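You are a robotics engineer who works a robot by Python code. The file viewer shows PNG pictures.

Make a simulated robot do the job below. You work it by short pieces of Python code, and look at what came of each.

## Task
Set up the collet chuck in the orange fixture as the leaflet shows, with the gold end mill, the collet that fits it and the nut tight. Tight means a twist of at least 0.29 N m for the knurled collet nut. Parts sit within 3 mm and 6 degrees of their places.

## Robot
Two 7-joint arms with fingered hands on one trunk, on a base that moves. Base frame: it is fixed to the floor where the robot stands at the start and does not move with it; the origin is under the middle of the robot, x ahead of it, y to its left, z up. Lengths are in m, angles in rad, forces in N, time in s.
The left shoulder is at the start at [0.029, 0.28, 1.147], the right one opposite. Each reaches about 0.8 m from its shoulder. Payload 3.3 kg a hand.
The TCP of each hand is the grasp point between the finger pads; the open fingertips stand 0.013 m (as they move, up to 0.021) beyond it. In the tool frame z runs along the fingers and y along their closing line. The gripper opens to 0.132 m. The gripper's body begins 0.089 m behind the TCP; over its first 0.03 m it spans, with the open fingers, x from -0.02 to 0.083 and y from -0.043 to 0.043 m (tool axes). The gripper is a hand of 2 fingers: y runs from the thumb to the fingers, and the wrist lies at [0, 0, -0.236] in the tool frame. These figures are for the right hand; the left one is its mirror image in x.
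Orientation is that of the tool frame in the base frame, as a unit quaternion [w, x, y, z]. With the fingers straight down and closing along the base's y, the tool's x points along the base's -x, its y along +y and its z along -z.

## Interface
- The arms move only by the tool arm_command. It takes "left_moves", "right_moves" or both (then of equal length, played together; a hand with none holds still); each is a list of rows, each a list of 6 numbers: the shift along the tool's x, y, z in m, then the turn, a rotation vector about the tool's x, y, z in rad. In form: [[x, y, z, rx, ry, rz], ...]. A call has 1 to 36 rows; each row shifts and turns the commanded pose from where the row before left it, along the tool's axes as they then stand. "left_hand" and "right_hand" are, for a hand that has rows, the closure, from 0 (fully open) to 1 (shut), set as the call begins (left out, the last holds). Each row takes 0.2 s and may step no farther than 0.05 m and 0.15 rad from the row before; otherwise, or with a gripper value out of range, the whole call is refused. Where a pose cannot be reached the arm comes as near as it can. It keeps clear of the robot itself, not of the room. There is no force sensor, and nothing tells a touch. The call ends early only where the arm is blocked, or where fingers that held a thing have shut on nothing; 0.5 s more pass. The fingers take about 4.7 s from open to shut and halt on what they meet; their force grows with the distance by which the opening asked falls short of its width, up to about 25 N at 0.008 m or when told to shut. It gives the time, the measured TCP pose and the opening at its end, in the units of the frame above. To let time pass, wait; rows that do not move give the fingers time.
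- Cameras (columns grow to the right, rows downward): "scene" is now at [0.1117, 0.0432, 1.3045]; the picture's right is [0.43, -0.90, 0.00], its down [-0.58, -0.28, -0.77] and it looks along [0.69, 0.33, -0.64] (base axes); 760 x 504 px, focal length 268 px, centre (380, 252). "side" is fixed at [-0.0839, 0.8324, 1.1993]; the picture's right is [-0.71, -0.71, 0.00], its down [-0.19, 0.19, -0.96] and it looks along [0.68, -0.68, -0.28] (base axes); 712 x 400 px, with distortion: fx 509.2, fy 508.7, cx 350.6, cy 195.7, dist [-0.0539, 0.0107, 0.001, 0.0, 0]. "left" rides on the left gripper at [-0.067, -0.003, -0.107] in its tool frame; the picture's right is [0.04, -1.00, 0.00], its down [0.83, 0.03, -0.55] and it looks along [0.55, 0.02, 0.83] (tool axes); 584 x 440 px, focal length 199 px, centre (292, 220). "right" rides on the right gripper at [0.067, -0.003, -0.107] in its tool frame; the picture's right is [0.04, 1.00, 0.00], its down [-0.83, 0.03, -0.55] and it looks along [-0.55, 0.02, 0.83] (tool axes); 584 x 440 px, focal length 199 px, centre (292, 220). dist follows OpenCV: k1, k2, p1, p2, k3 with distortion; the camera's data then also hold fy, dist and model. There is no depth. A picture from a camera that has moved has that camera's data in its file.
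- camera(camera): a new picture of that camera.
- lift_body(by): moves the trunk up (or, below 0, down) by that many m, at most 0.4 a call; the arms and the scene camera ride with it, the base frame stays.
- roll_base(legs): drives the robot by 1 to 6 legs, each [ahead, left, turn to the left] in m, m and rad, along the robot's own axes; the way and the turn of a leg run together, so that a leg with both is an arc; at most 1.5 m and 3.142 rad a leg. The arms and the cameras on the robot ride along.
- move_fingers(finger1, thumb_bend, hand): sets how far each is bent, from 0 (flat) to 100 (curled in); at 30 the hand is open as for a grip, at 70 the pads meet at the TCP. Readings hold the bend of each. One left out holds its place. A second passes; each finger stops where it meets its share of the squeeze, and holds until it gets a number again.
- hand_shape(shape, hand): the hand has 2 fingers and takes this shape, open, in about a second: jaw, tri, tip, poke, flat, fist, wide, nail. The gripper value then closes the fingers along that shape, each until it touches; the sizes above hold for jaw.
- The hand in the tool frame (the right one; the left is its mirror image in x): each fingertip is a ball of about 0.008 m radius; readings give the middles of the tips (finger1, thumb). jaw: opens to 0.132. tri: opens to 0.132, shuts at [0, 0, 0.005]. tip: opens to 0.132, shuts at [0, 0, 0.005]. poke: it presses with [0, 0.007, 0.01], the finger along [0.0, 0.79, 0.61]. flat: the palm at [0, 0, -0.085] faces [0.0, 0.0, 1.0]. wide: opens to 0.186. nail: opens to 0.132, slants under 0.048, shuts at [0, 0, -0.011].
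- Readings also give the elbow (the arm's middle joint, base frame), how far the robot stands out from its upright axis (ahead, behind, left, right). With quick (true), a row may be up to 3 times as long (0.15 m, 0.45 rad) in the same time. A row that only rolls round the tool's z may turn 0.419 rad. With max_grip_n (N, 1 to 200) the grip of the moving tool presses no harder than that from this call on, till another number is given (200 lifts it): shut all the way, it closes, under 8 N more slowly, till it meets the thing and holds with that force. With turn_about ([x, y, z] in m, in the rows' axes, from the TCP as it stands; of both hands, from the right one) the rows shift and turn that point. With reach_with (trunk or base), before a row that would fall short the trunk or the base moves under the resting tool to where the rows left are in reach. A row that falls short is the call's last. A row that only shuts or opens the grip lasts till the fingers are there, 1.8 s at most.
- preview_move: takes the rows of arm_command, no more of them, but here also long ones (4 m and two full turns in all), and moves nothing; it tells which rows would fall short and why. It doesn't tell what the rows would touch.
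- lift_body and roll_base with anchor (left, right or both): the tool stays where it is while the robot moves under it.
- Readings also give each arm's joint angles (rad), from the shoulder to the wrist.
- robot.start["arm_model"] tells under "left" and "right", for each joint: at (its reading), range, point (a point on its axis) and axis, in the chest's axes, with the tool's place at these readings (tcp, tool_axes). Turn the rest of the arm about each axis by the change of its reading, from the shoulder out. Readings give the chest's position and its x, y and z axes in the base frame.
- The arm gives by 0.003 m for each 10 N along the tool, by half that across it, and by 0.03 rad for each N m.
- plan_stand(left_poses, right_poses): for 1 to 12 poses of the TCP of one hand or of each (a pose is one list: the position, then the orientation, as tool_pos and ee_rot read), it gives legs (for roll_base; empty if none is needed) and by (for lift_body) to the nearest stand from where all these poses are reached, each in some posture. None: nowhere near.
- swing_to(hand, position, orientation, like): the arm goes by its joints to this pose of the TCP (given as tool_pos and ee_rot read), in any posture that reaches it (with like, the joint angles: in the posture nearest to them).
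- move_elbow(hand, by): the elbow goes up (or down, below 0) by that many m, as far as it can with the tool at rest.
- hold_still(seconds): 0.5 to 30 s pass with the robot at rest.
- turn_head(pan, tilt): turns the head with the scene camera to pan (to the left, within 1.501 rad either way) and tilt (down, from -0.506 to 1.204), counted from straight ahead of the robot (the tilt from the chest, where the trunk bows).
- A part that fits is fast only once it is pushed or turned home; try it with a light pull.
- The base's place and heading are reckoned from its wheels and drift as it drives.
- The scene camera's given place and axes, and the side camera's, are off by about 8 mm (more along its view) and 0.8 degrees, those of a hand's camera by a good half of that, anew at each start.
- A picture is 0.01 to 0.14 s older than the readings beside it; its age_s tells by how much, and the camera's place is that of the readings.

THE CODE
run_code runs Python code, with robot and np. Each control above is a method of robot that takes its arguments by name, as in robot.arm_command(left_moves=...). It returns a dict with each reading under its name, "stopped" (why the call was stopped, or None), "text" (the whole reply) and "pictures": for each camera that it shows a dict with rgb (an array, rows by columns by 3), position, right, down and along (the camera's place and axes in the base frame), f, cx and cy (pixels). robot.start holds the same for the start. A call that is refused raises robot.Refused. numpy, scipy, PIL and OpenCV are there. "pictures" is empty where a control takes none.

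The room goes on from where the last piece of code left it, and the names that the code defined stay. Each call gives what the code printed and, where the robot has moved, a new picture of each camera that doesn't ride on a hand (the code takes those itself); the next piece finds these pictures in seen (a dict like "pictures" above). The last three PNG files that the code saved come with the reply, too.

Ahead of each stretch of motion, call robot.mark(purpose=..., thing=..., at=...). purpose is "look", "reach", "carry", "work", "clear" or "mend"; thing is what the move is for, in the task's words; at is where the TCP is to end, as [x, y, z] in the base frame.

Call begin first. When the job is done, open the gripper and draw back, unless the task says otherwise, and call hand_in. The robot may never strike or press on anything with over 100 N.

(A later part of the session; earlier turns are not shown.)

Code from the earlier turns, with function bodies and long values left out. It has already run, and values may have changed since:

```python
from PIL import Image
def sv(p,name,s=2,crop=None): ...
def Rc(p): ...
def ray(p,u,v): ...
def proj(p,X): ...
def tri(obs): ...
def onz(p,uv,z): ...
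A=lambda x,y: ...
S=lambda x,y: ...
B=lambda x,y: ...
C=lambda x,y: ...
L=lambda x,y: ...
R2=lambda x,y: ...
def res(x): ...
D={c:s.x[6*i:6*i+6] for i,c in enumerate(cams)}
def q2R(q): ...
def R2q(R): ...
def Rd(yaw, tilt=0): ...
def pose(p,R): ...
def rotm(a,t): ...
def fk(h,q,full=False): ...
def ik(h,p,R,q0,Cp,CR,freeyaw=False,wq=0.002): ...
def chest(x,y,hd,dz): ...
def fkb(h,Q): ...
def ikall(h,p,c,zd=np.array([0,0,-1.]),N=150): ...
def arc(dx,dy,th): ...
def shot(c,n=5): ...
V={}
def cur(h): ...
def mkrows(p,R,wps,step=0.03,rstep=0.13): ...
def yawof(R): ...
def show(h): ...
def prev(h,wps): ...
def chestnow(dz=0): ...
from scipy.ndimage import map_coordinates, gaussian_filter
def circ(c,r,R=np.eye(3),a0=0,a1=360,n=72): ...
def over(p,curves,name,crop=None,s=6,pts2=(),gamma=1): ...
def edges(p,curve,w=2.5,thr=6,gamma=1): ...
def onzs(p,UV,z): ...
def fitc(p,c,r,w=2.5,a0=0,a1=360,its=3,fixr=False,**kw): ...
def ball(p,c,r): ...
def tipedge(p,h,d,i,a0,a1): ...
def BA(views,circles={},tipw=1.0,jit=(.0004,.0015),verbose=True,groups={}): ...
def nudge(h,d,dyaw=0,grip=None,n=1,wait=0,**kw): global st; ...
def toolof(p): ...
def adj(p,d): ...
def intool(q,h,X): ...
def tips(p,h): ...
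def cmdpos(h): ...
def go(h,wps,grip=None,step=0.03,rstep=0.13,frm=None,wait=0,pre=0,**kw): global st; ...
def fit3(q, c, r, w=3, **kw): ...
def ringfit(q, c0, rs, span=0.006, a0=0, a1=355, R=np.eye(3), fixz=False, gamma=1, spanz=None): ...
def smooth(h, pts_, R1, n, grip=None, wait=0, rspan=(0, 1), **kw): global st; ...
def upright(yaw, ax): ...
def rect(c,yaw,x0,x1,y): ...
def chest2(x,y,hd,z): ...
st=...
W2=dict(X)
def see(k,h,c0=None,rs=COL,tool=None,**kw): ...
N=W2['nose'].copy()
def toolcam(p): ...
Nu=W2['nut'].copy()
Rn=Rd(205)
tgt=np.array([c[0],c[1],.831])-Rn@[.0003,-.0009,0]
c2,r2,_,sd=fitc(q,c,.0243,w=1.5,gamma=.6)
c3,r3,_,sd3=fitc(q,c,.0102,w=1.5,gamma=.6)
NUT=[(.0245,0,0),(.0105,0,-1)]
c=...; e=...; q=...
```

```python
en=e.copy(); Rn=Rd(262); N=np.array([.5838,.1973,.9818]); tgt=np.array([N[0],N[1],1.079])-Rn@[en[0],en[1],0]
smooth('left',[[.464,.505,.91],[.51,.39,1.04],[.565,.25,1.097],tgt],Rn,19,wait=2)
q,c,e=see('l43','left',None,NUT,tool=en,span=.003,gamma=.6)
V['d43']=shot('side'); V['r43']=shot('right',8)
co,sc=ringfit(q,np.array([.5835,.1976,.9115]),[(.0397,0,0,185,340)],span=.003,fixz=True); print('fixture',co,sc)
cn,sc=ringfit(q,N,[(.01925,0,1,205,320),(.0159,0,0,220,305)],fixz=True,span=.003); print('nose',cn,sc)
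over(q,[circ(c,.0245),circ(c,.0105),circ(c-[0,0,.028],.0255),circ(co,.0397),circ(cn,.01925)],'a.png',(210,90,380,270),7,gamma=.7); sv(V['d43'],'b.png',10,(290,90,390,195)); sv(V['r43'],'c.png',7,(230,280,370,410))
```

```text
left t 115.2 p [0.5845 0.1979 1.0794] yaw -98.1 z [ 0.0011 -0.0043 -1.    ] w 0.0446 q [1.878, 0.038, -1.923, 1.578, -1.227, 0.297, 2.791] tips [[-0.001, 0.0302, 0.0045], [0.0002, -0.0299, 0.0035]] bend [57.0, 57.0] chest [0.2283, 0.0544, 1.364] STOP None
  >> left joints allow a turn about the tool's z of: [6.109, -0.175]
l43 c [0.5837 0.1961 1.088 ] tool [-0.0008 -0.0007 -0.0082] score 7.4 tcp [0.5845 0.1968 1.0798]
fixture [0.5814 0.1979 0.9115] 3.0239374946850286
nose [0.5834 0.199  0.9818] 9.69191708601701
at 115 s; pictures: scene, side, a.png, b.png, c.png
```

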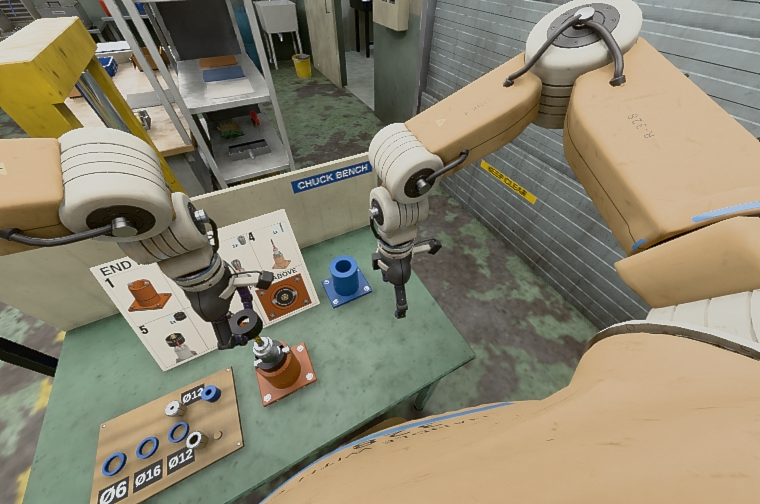

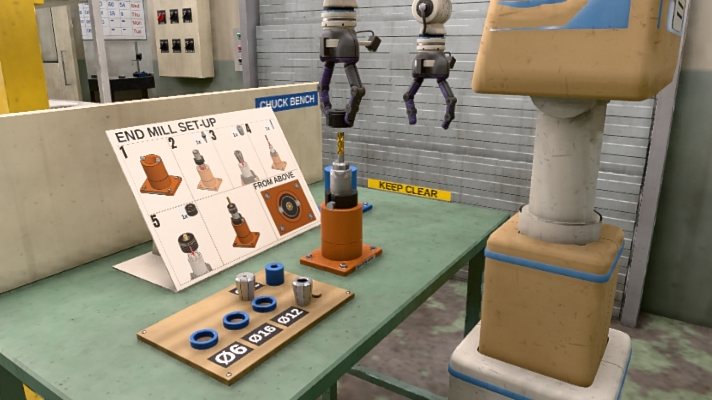

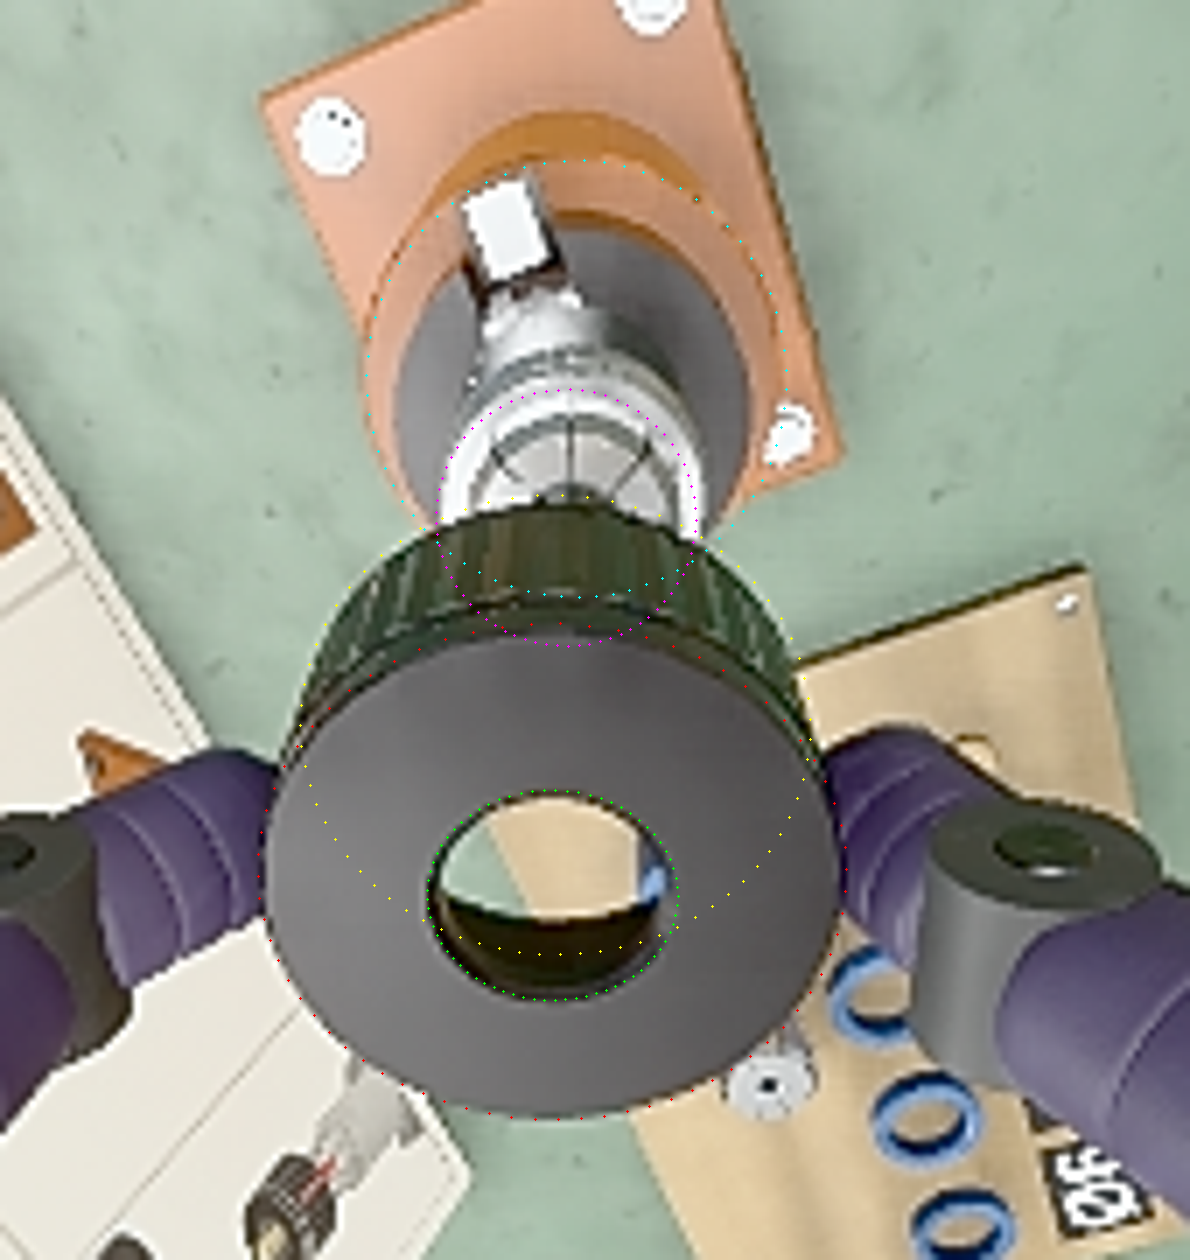

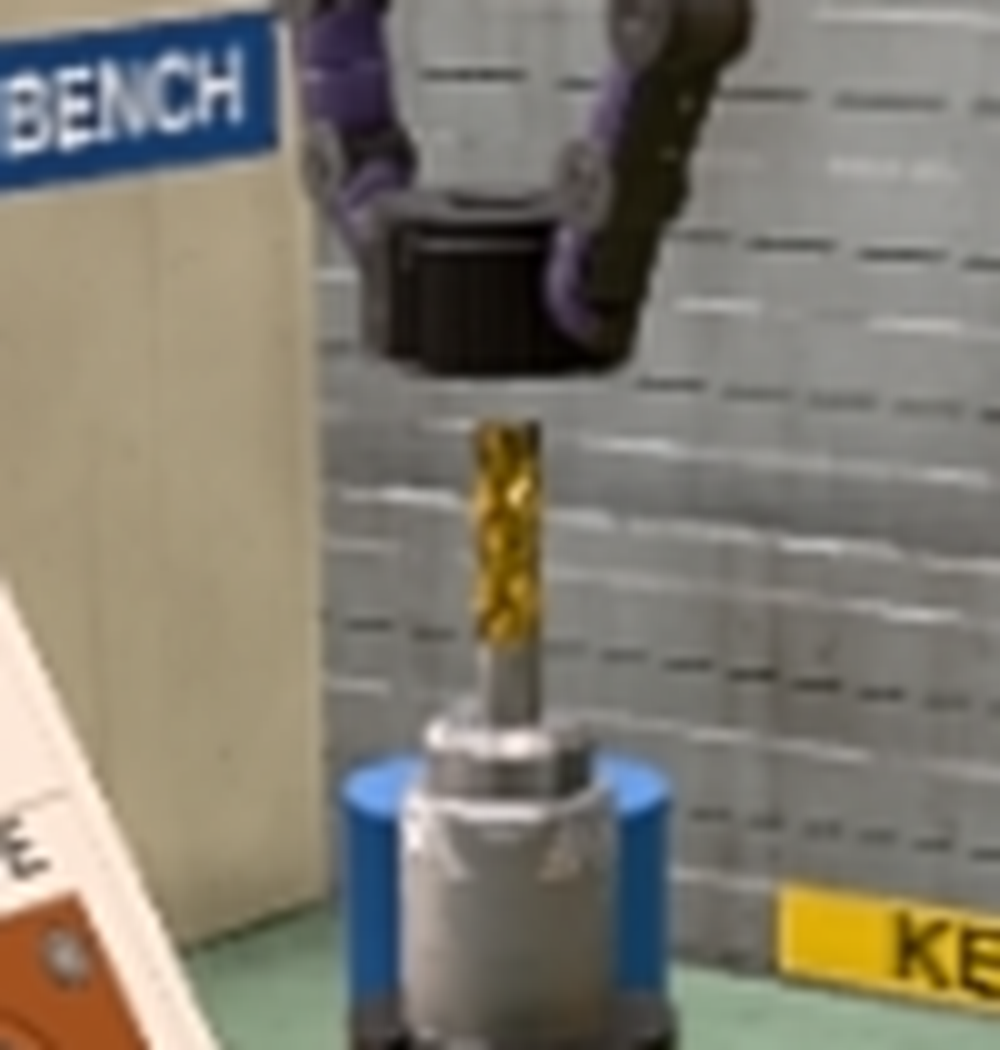

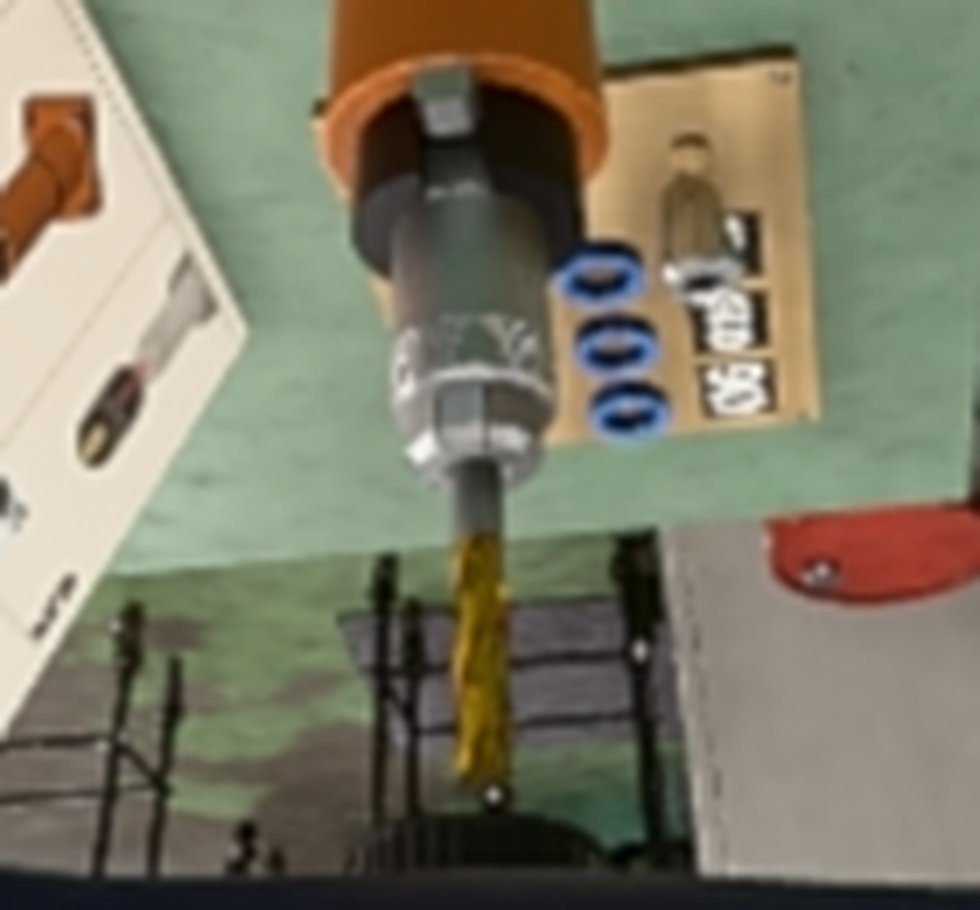

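```python
cp=cmdpos('left'); print(cp)
smooth('left',[[cp[0]-.0007,cp[1],1.007]],Rd(262),9,wait=3)
NUT=[(.0245,0,0),(.0105,0,0)]
def nutsee(k):
    V[k]=shot('left',4); q=adj(V[k],D['left']); p,R=toolof(q); tq=toolcam(V[k])
    c,sc=ringfit(tq,en,[(.0245,0,0,-75,75),(.0105,0,-1),(.0252,.028,0,125,235)],span=.002,spanz=.001,gamma=.6); print(k,'nut in tool',c,round(sc,1),'world',p+R@c,'tcp',p); return q,p+R@c,c
q,c,e=nutsee('l44')
V['d44']=shot('side'); V['r44']=shot('right',8)
co,sc=ringfit(q,np.array([.5835,.1976,.9115]),[(.0397,0,0,180,345)],span=.003,fixz=True); print('fixture',co,sc)
cf,sc=ringfit(q,N-[0,0,.045],[(.0315,0,0,185,262),(.0315,0,0,300,335)],fixz=True,span=.003); print('flange',cf,sc)
over(q,[circ(c,.0245),circ(c,.0105),circ(c-[0,0,.028],.0252),circ(co,.0397),circ(cf,.0315)],'a.png',(210,110,380,290),7,gamma=.7); sv(V['d44'],'b.png',14,(305,120,380,195)); sv(V['r44'],'c.png',12,(260,310,340,400))
```

```text
[0.5843 0.1975 1.0797]
left t 117.6 p [0.5842 0.1998 1.0081] yaw -98.1 z [ 0.0013 -0.0015 -1.    ] w 0.0446 q [1.707, 0.012, -2.002, 1.506, -1.148, 0.157, 2.752] tips [[-0.001, 0.0302, 0.0045], [0.0002, -0.0299, 0.0035]] bend [57.0, 57.0] chest [0.2283, 0.0544, 1.364] STOP None
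  >> left joints allow a turn about the tool's z of: [5.934, -0.349]
l44 nut in tool [-0.0002 -0.0005 -0.0075] 13.1 world [0.5819 0.1994 1.0145] tcp [0.5825 0.1995 1.007 ]
fixture [0.5806 0.1985 0.9115] 2.8716200356531063
flange [0.5801 0.1986 0.9368] 8.856280837450571
at 118 s; pictures: scene, side, a.png, b.png, c.png
```

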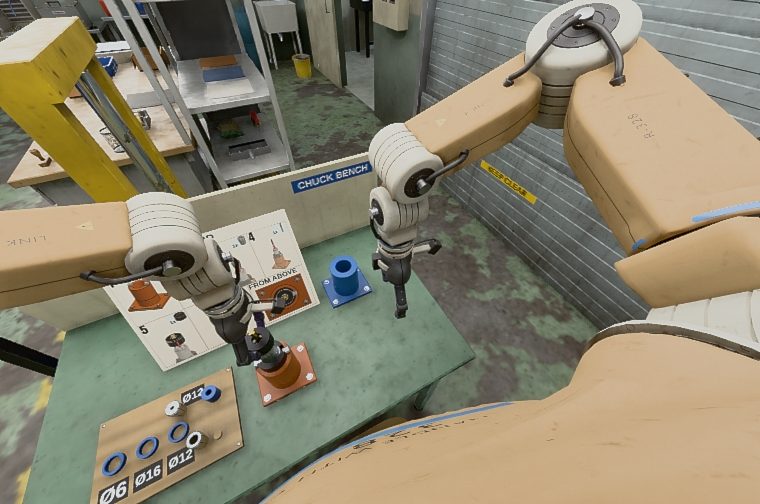

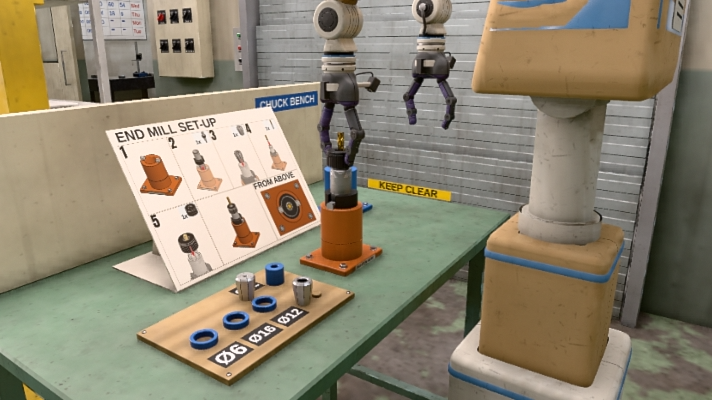

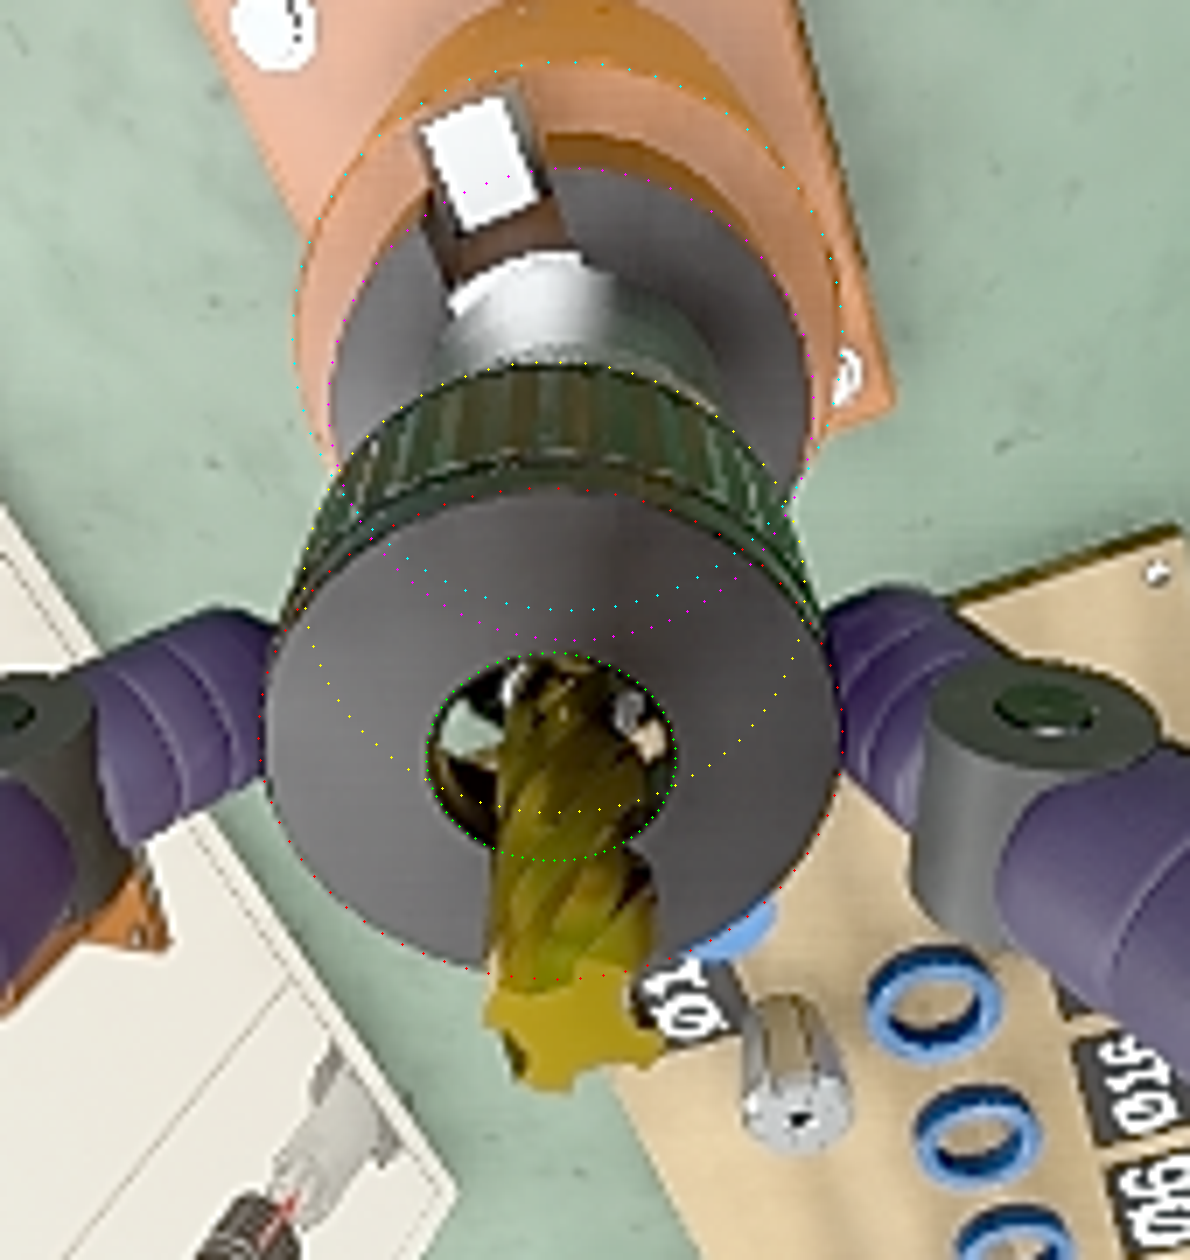

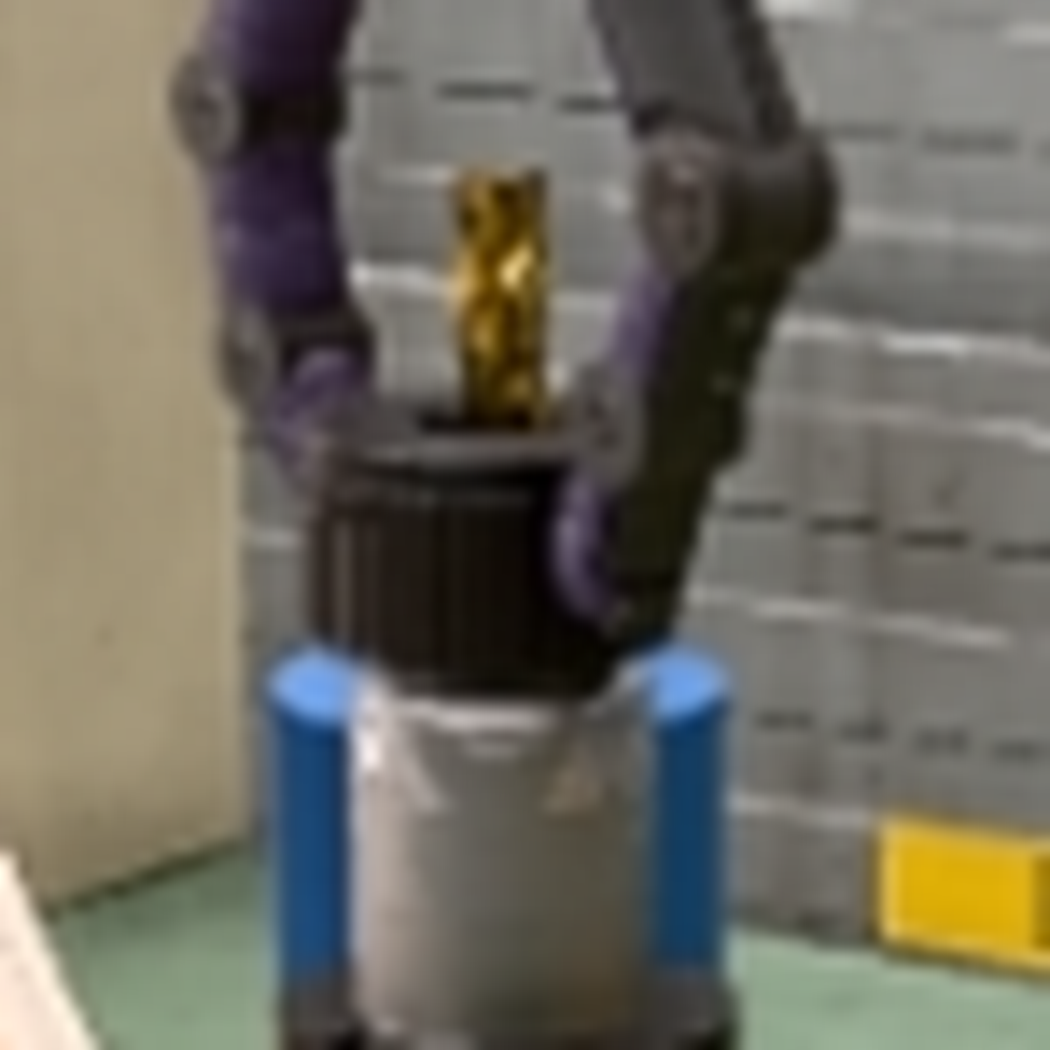

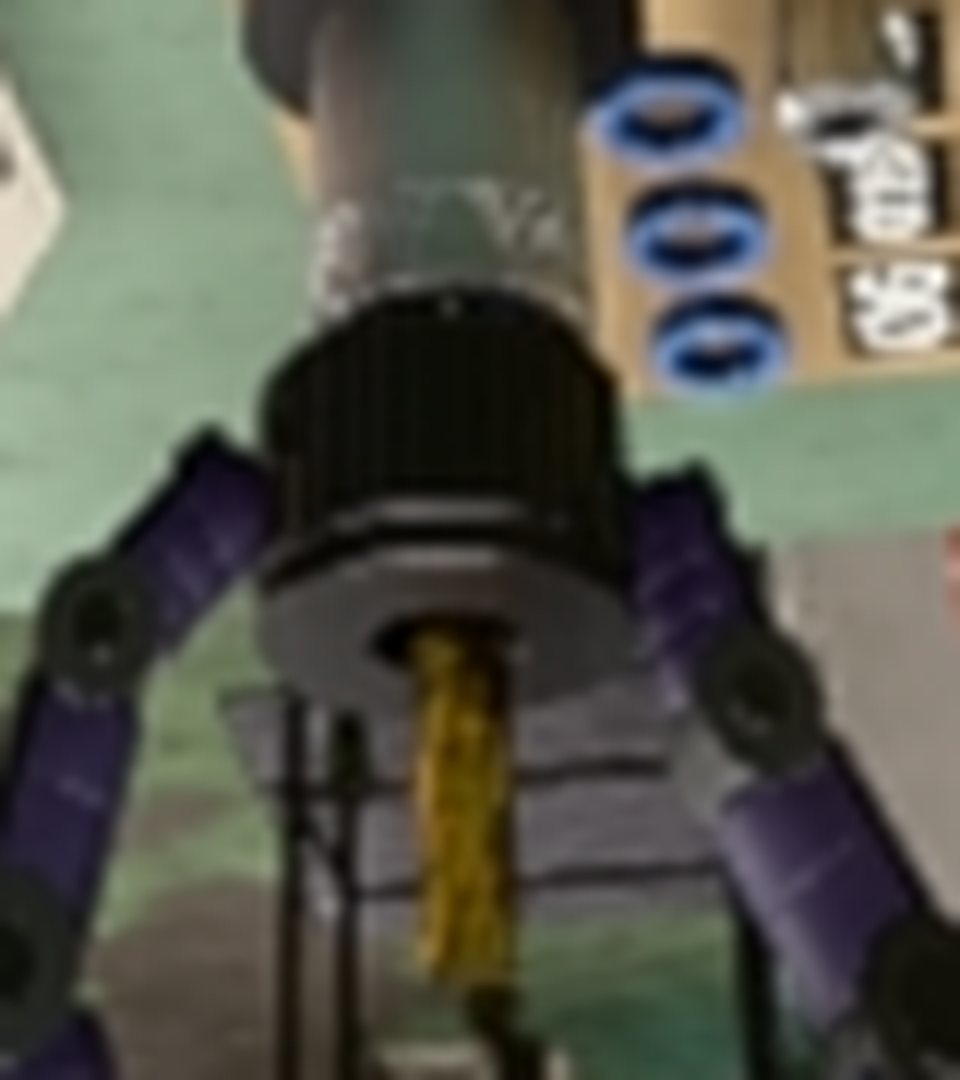

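```python
p,R=cur('left')
go('left',[(p+[-.0012,-.0003,-.0015],R),(p+[-.0012,-.0003,-.009],R,.0015)],frm=(p,R),wait=1)
def nutview(k,lo=None):
    global q,c,e
    q,c,e=nutsee('l'+k); V['d'+k]=shot('side'); V['r'+k]=shot('right',8); y=yawof(toolof(q)[1])
    cf,sc=ringfit(q,N-[0,0,.045],[(.0315,0,0,y-75,y+75)],fixz=True,span=.004); print('flange',cf,round(sc,1),'nut-flange',c-cf,'cmd',cmdpos('left'))
    over(q,[circ(c,.0245),circ(c,.0105),circ(c-[0,0,.028],.0252),circ(cf,.0315)],'a.png',(210,110,380,310),6,gamma=.7); sv(V['d'+k],'b.png',12,(305,120,380,205)); sv(V['r'+k],'c.png',10,(260,300,340,400))
nutview('45')
```

```text
left t 119.1 p [0.5825 0.1958 0.9991] yaw -98.0 z [-0.0028  0.0002 -1.    ] w 0.0446 q [1.71, -0.003, -2.033, 1.504, -1.117, 0.164, 2.77] tips [[-0.001, 0.0302, 0.0045], [0.0002, -0.0299, 0.0035]] bend [57.0, 57.0] chest [0.2283, 0.0528, 1.3599] STOP None
  >> left joints allow a turn about the tool's z of: [6.109, -0.349]
l45 nut in tool [ 0.0003 -0.0005 -0.0071] 11.7 world [0.5817 0.1964 1.0054] tcp [0.5821 0.196  0.9983]
flange [0.5816 0.1971 0.9368] 3.7 nut-flange [ 0.0001 -0.0007  0.0686] cmd [0.5824 0.1971 0.9981]
at 119 s; pictures: scene, side, a.png, b.png, c.png
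```

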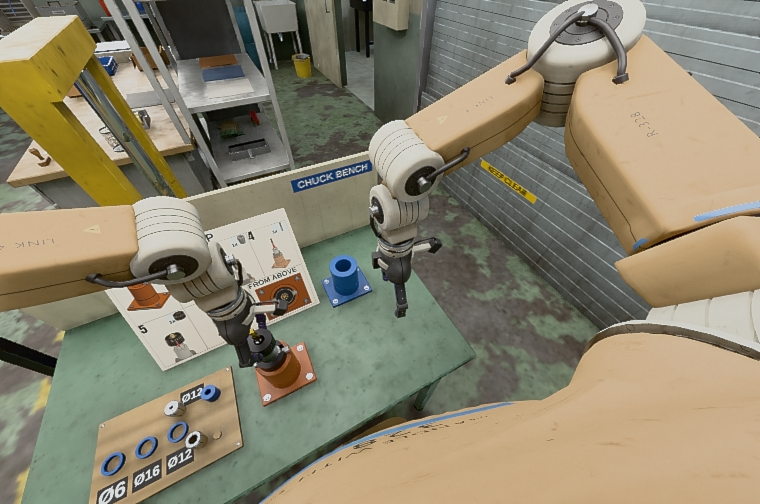

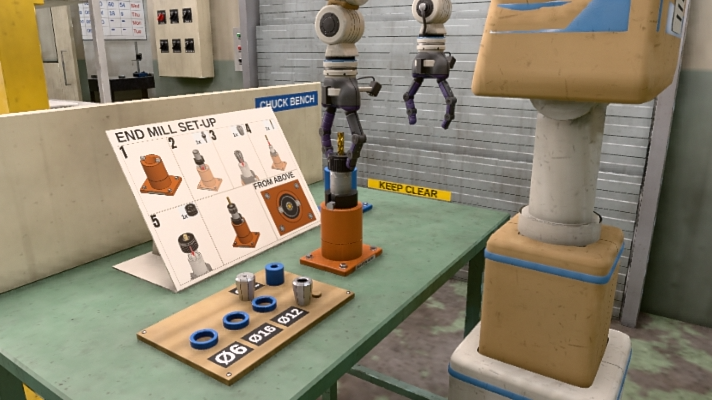

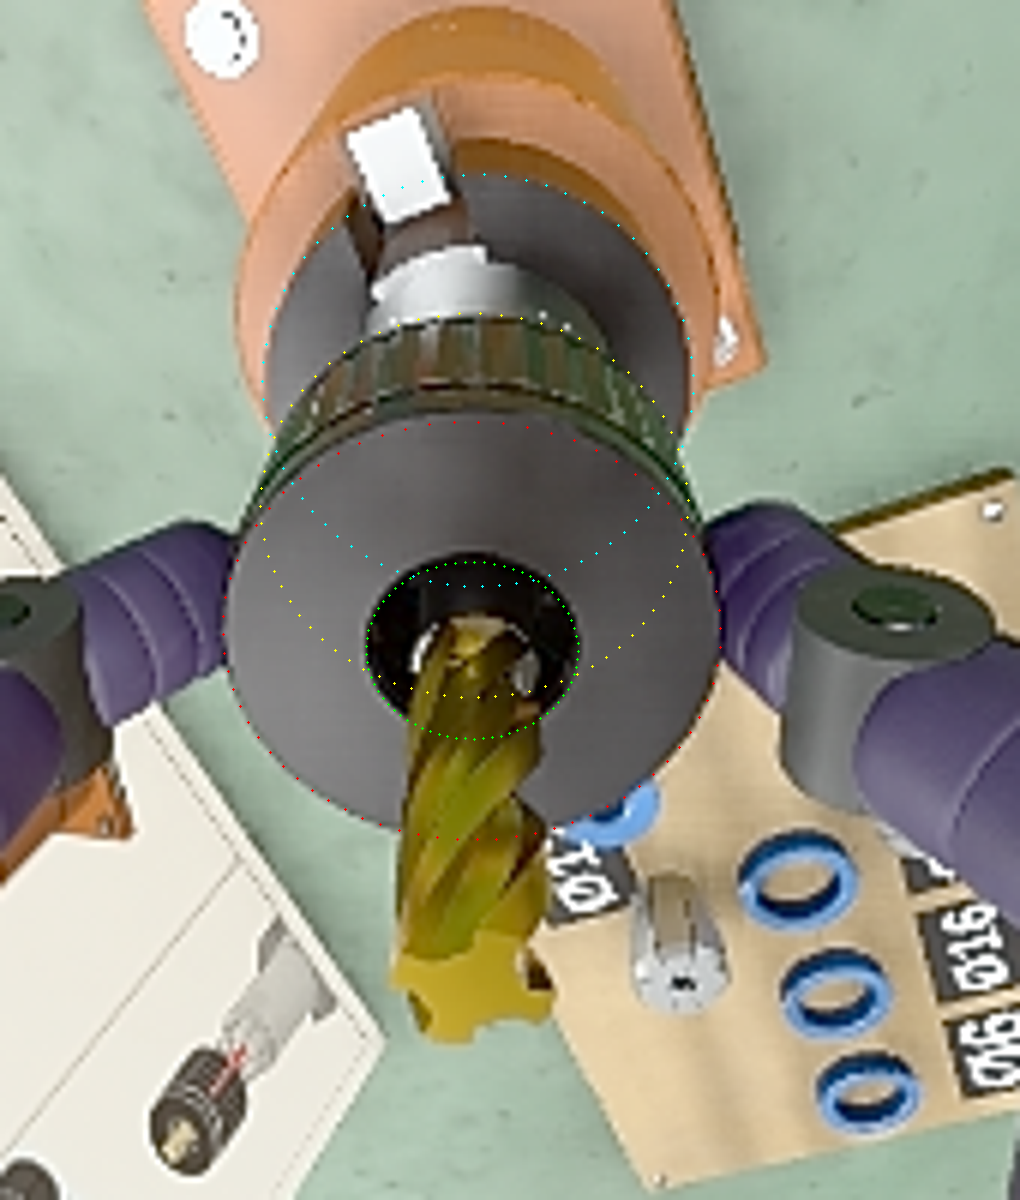

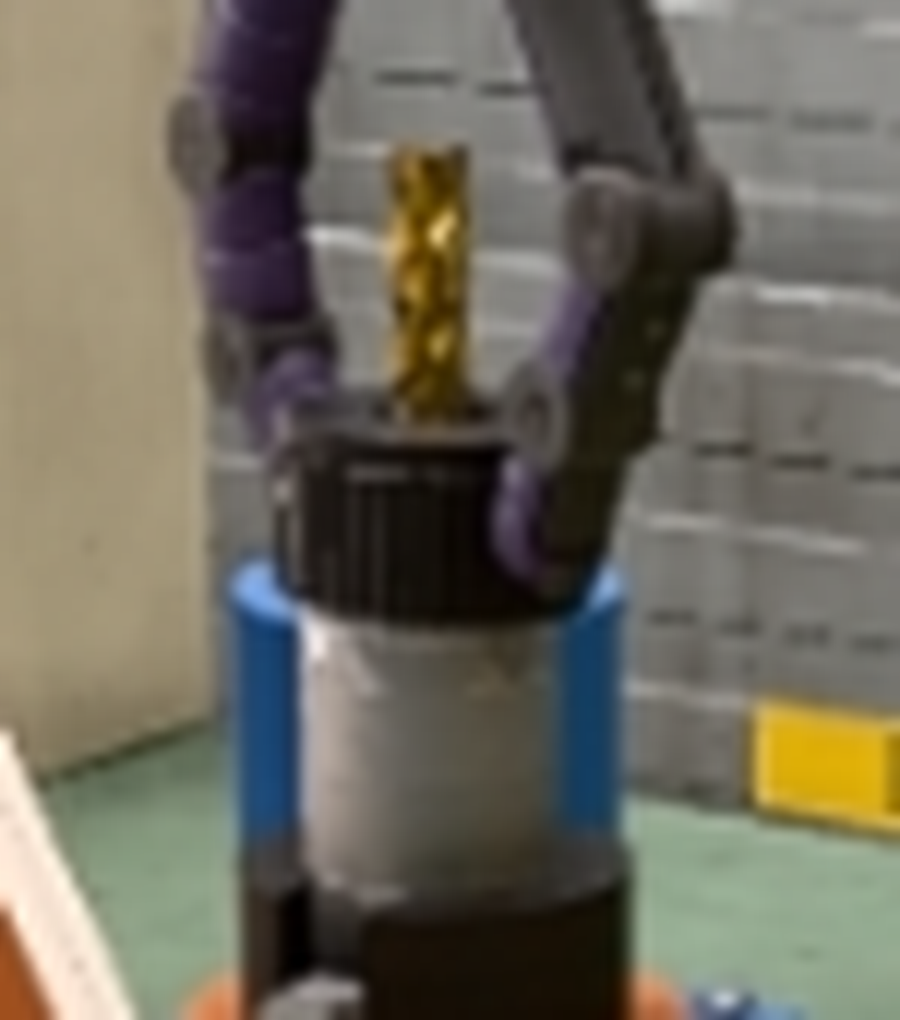

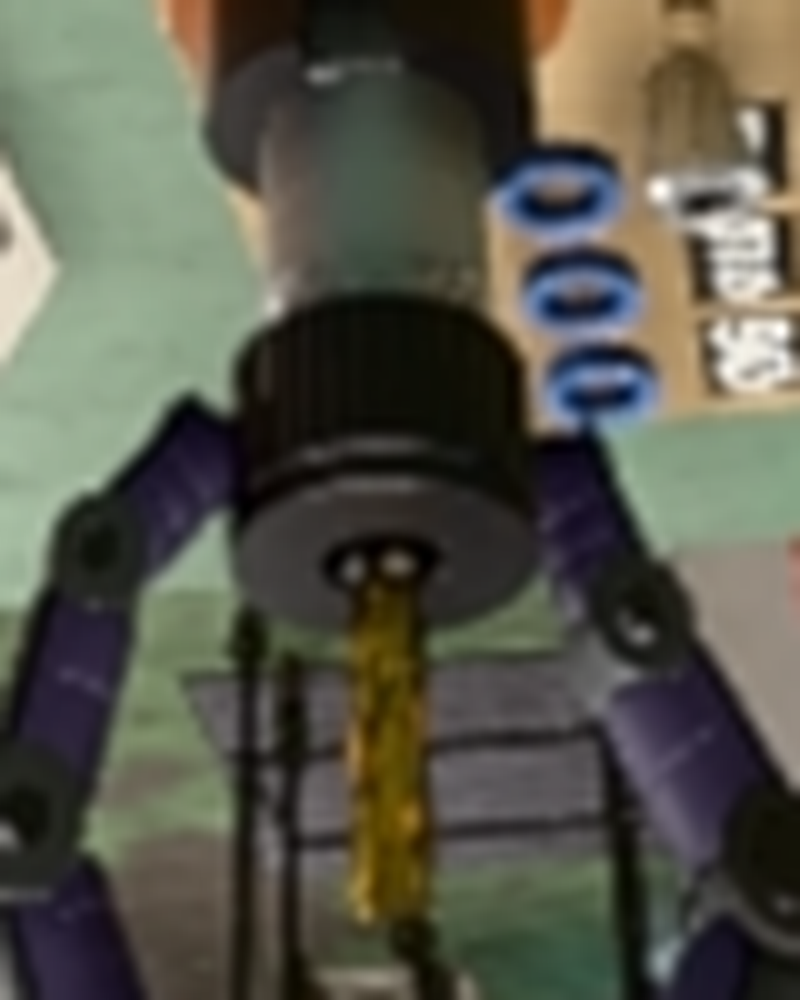

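```python
nudge('left',[0,.0002,-.004],n=3,wait=1)
nutview('46')
```

```text
left t 120.0 p [0.5822 0.1971 0.9958] yaw -98.0 z [ 0.  0. -1.] w 0.0446 q [1.703, -0.002, -2.037, 1.503, -1.114, 0.157, 2.766] tips [[-0.001, 0.0302, 0.0045], [0.0002, -0.0299, 0.0035]] bend [57.0, 57.0] chest [0.2282, 0.0532, 1.3599] STOP None
  >> left joints allow a turn about the tool's z of: [5.934, -0.349]
l46 nut in tool [ 0.0001 -0.0007 -0.0077] 12.4 world [0.5815 0.1977 1.0037] tcp [0.5821 0.1975 0.996 ]
flange [0.5816 0.1975 0.9368] 3.8 nut-flange [-0.0002  0.0002  0.0669] cmd [0.5824 0.1975 0.9942]
at 120 s; pictures: scene, side, a.png, b.png, c.png
```

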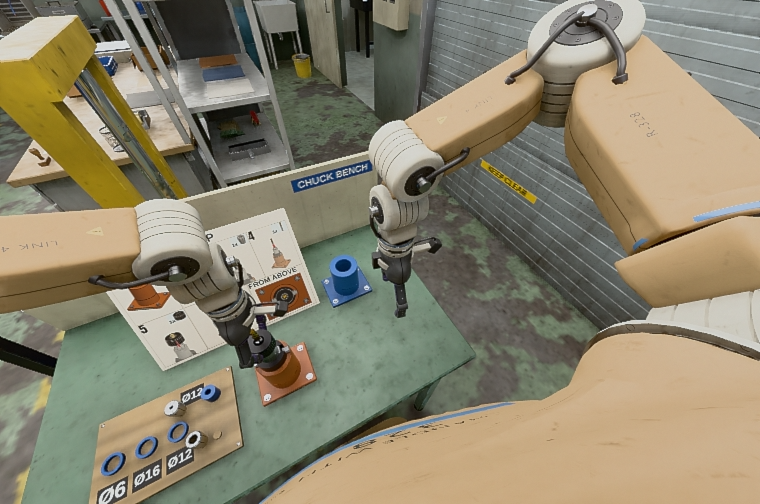

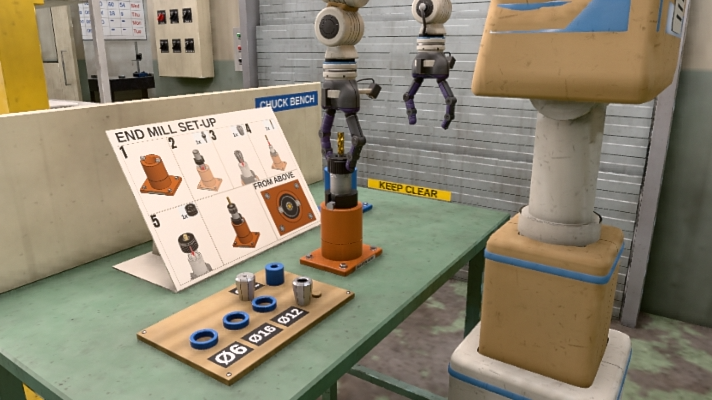

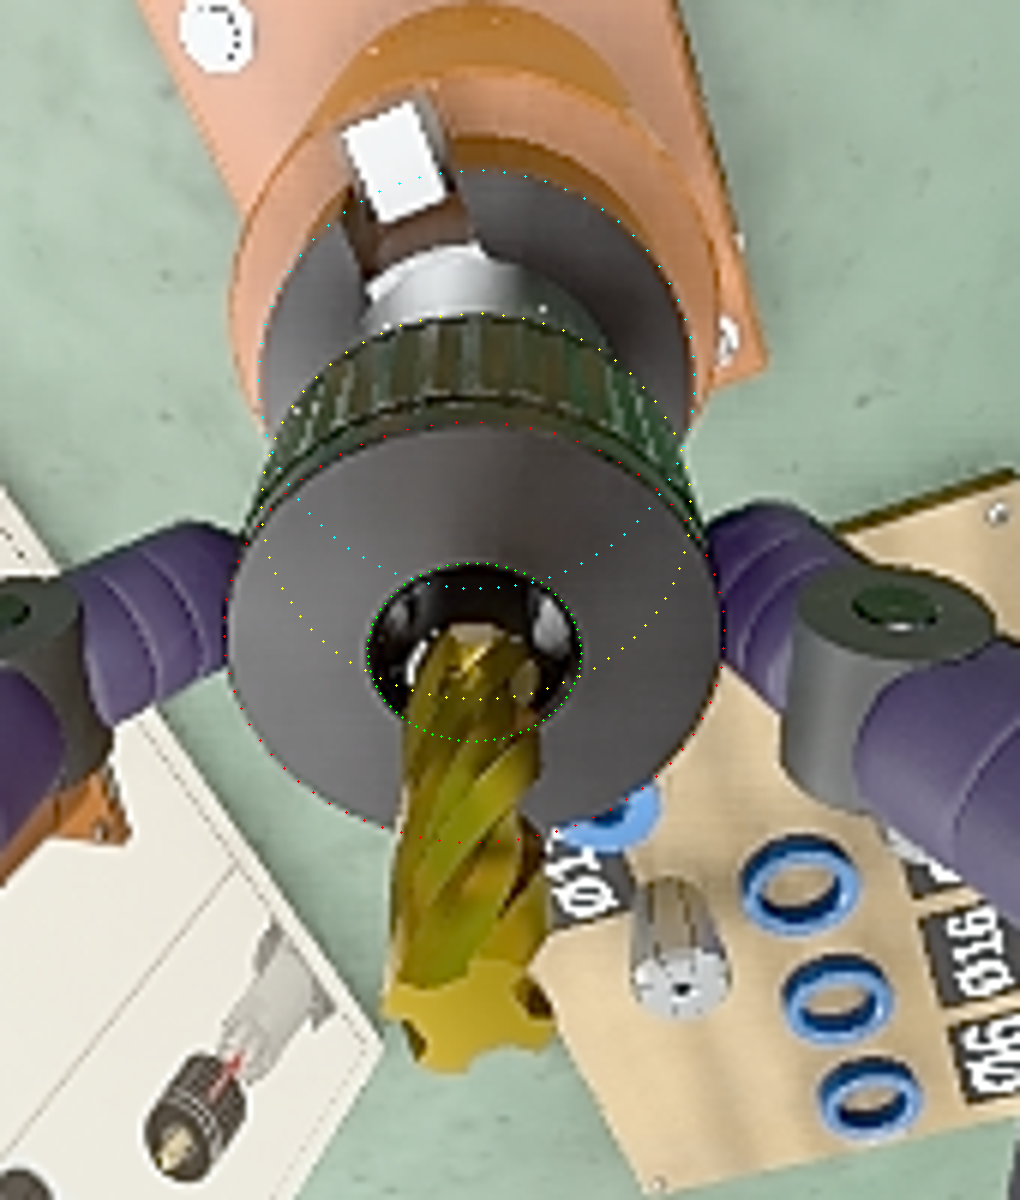

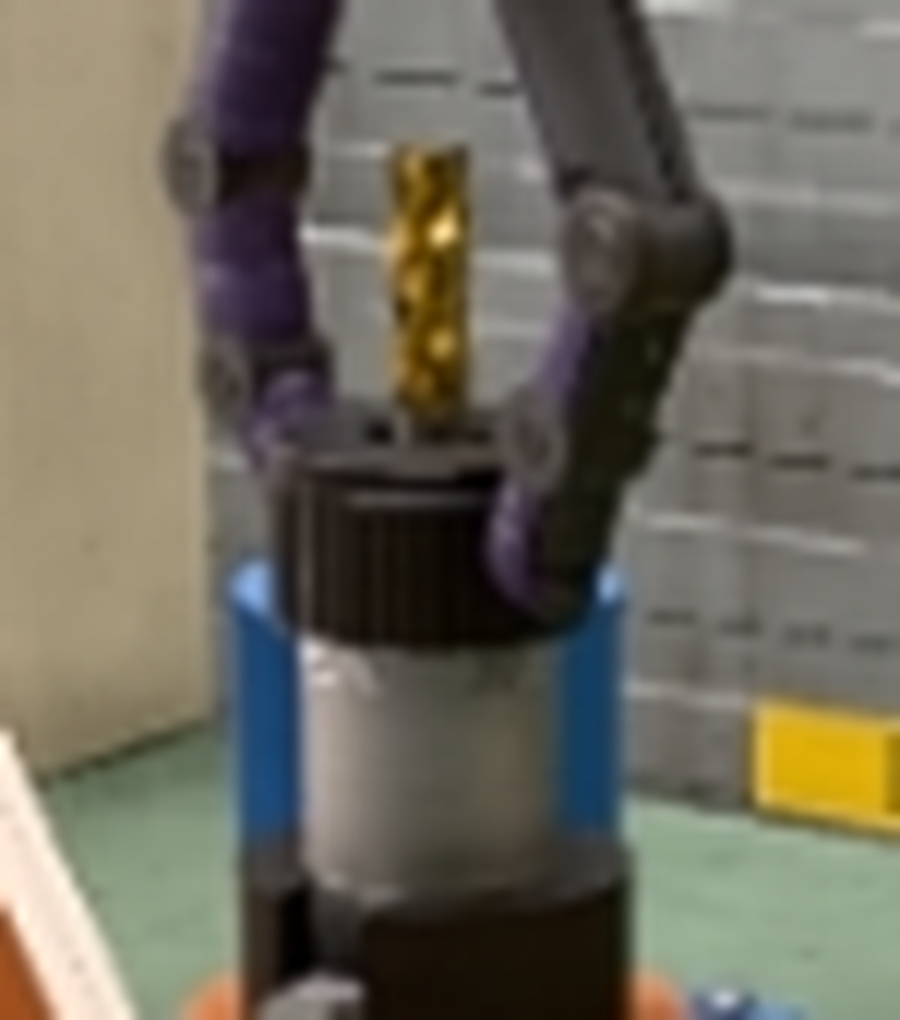

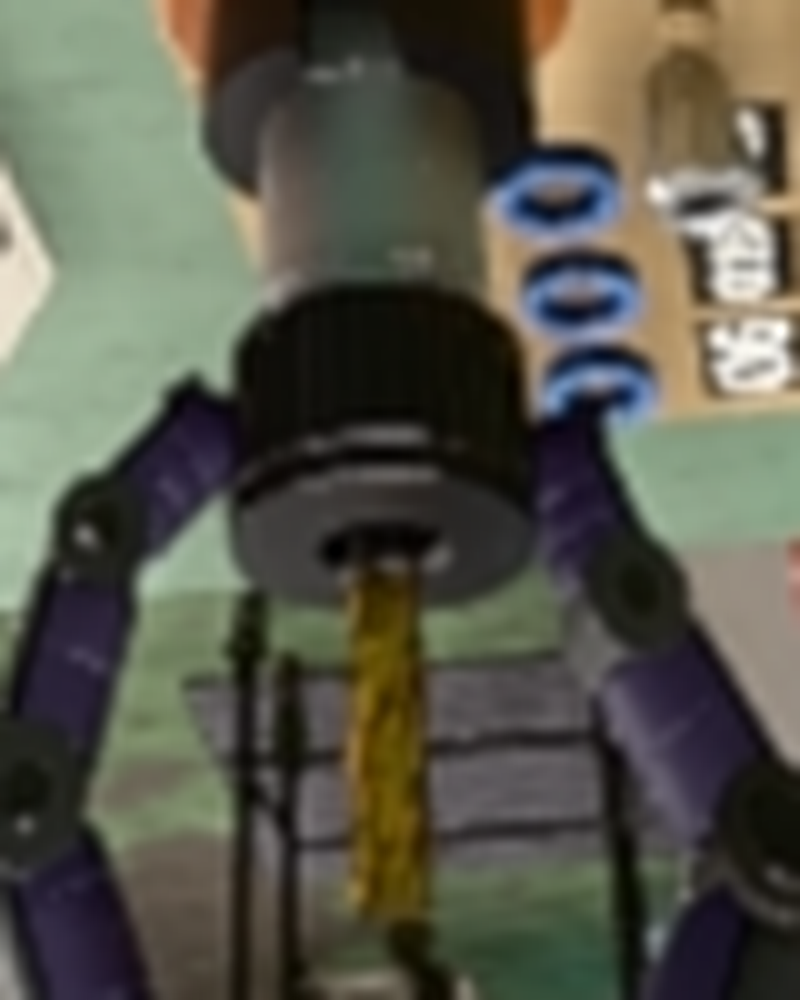

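```python
def turn(ang,n,dz=0,wait=0,grip=None,**kw):
    global st
    a=dict(left_moves=[[0,0,float(dz/n),0,0,float(ang/n)]]*n+[[0]*6]*wait)
    if grip is not None: a['left_hand']=grip
    st=robot.arm_command(**a,**kw); show('left')
def strip(k,e):
    tq=toolcam(V[k]); th=np.radians(np.arange(115,245,.125)); zs=np.arange(-.002,.032,.00025)
    P=np.array([[e[0]+.0253*np.cos(t),e[1]+.0253*np.sin(t),e[2]+z] for z in zs for t in th]); uv=proj(tq,P)
    im=np.stack([map_coordinates(tq['rgb'][...,i].astype(float),[uv[:,1]-.5,uv[:,0]-.5],order=3) for i in range(3)],-1).reshape(len(zs),len(th),3)
    return (255*(np.clip(im,0,255)/255)**.55).astype(np.uint8)
SE={'l46':e.copy()}
robot.mark(purpose='work',thing='knurled collet nut',at=[.5824,.1975,.99])
turn(1.5,10,.0012,wait=1)
nutview('47'); SE['l47']=e.copy()
def combo():
    ims=[Image.open(n).convert('RGB') for n in('b.png','c.png')]; w=Image.new('RGB',(sum(i.width for i in ims),max(i.height for i in ims))); w.paste(ims[0],(0,0)); w.paste(ims[1],(ims[0].width,0)); a=Image.open('a.png').copy()
    a.save('a.png'); w.save('b.png'); Image.fromarray(np.vstack([strip(k,SE[k]) for k in list(SE)[-6:]])).save('c.png')
combo()
```

```text
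left t 122.4 p [0.5824 0.1979 0.9949] yaw 175.9 z [-0.0039  0.0041 -1.    ] w 0.0447 q [1.815, -0.079, -2.246, 1.531, -0.89, 0.267, 1.37] tips [[-0.001, 0.0302, 0.0045], [0.0002, -0.0299, 0.0035]] bend [57.0, 57.0] chest [0.2284, 0.0529, 1.3622] STOP None
  >> left joints allow a turn about the tool's z of: [4.538, -1.92]
l47 nut in tool [ 0.0001 -0.0009 -0.0083] 12.9 world [0.582  0.1979 1.0027] tcp [0.5818 0.1971 0.9943]
flange [0.5815 0.198  0.9368] 3.3 nut-flange [ 0.0005 -0.0001  0.0659] cmd [0.5825 0.1976 0.9933]
at 122 s; pictures: scene, side, a.png, b.png, c.png
```

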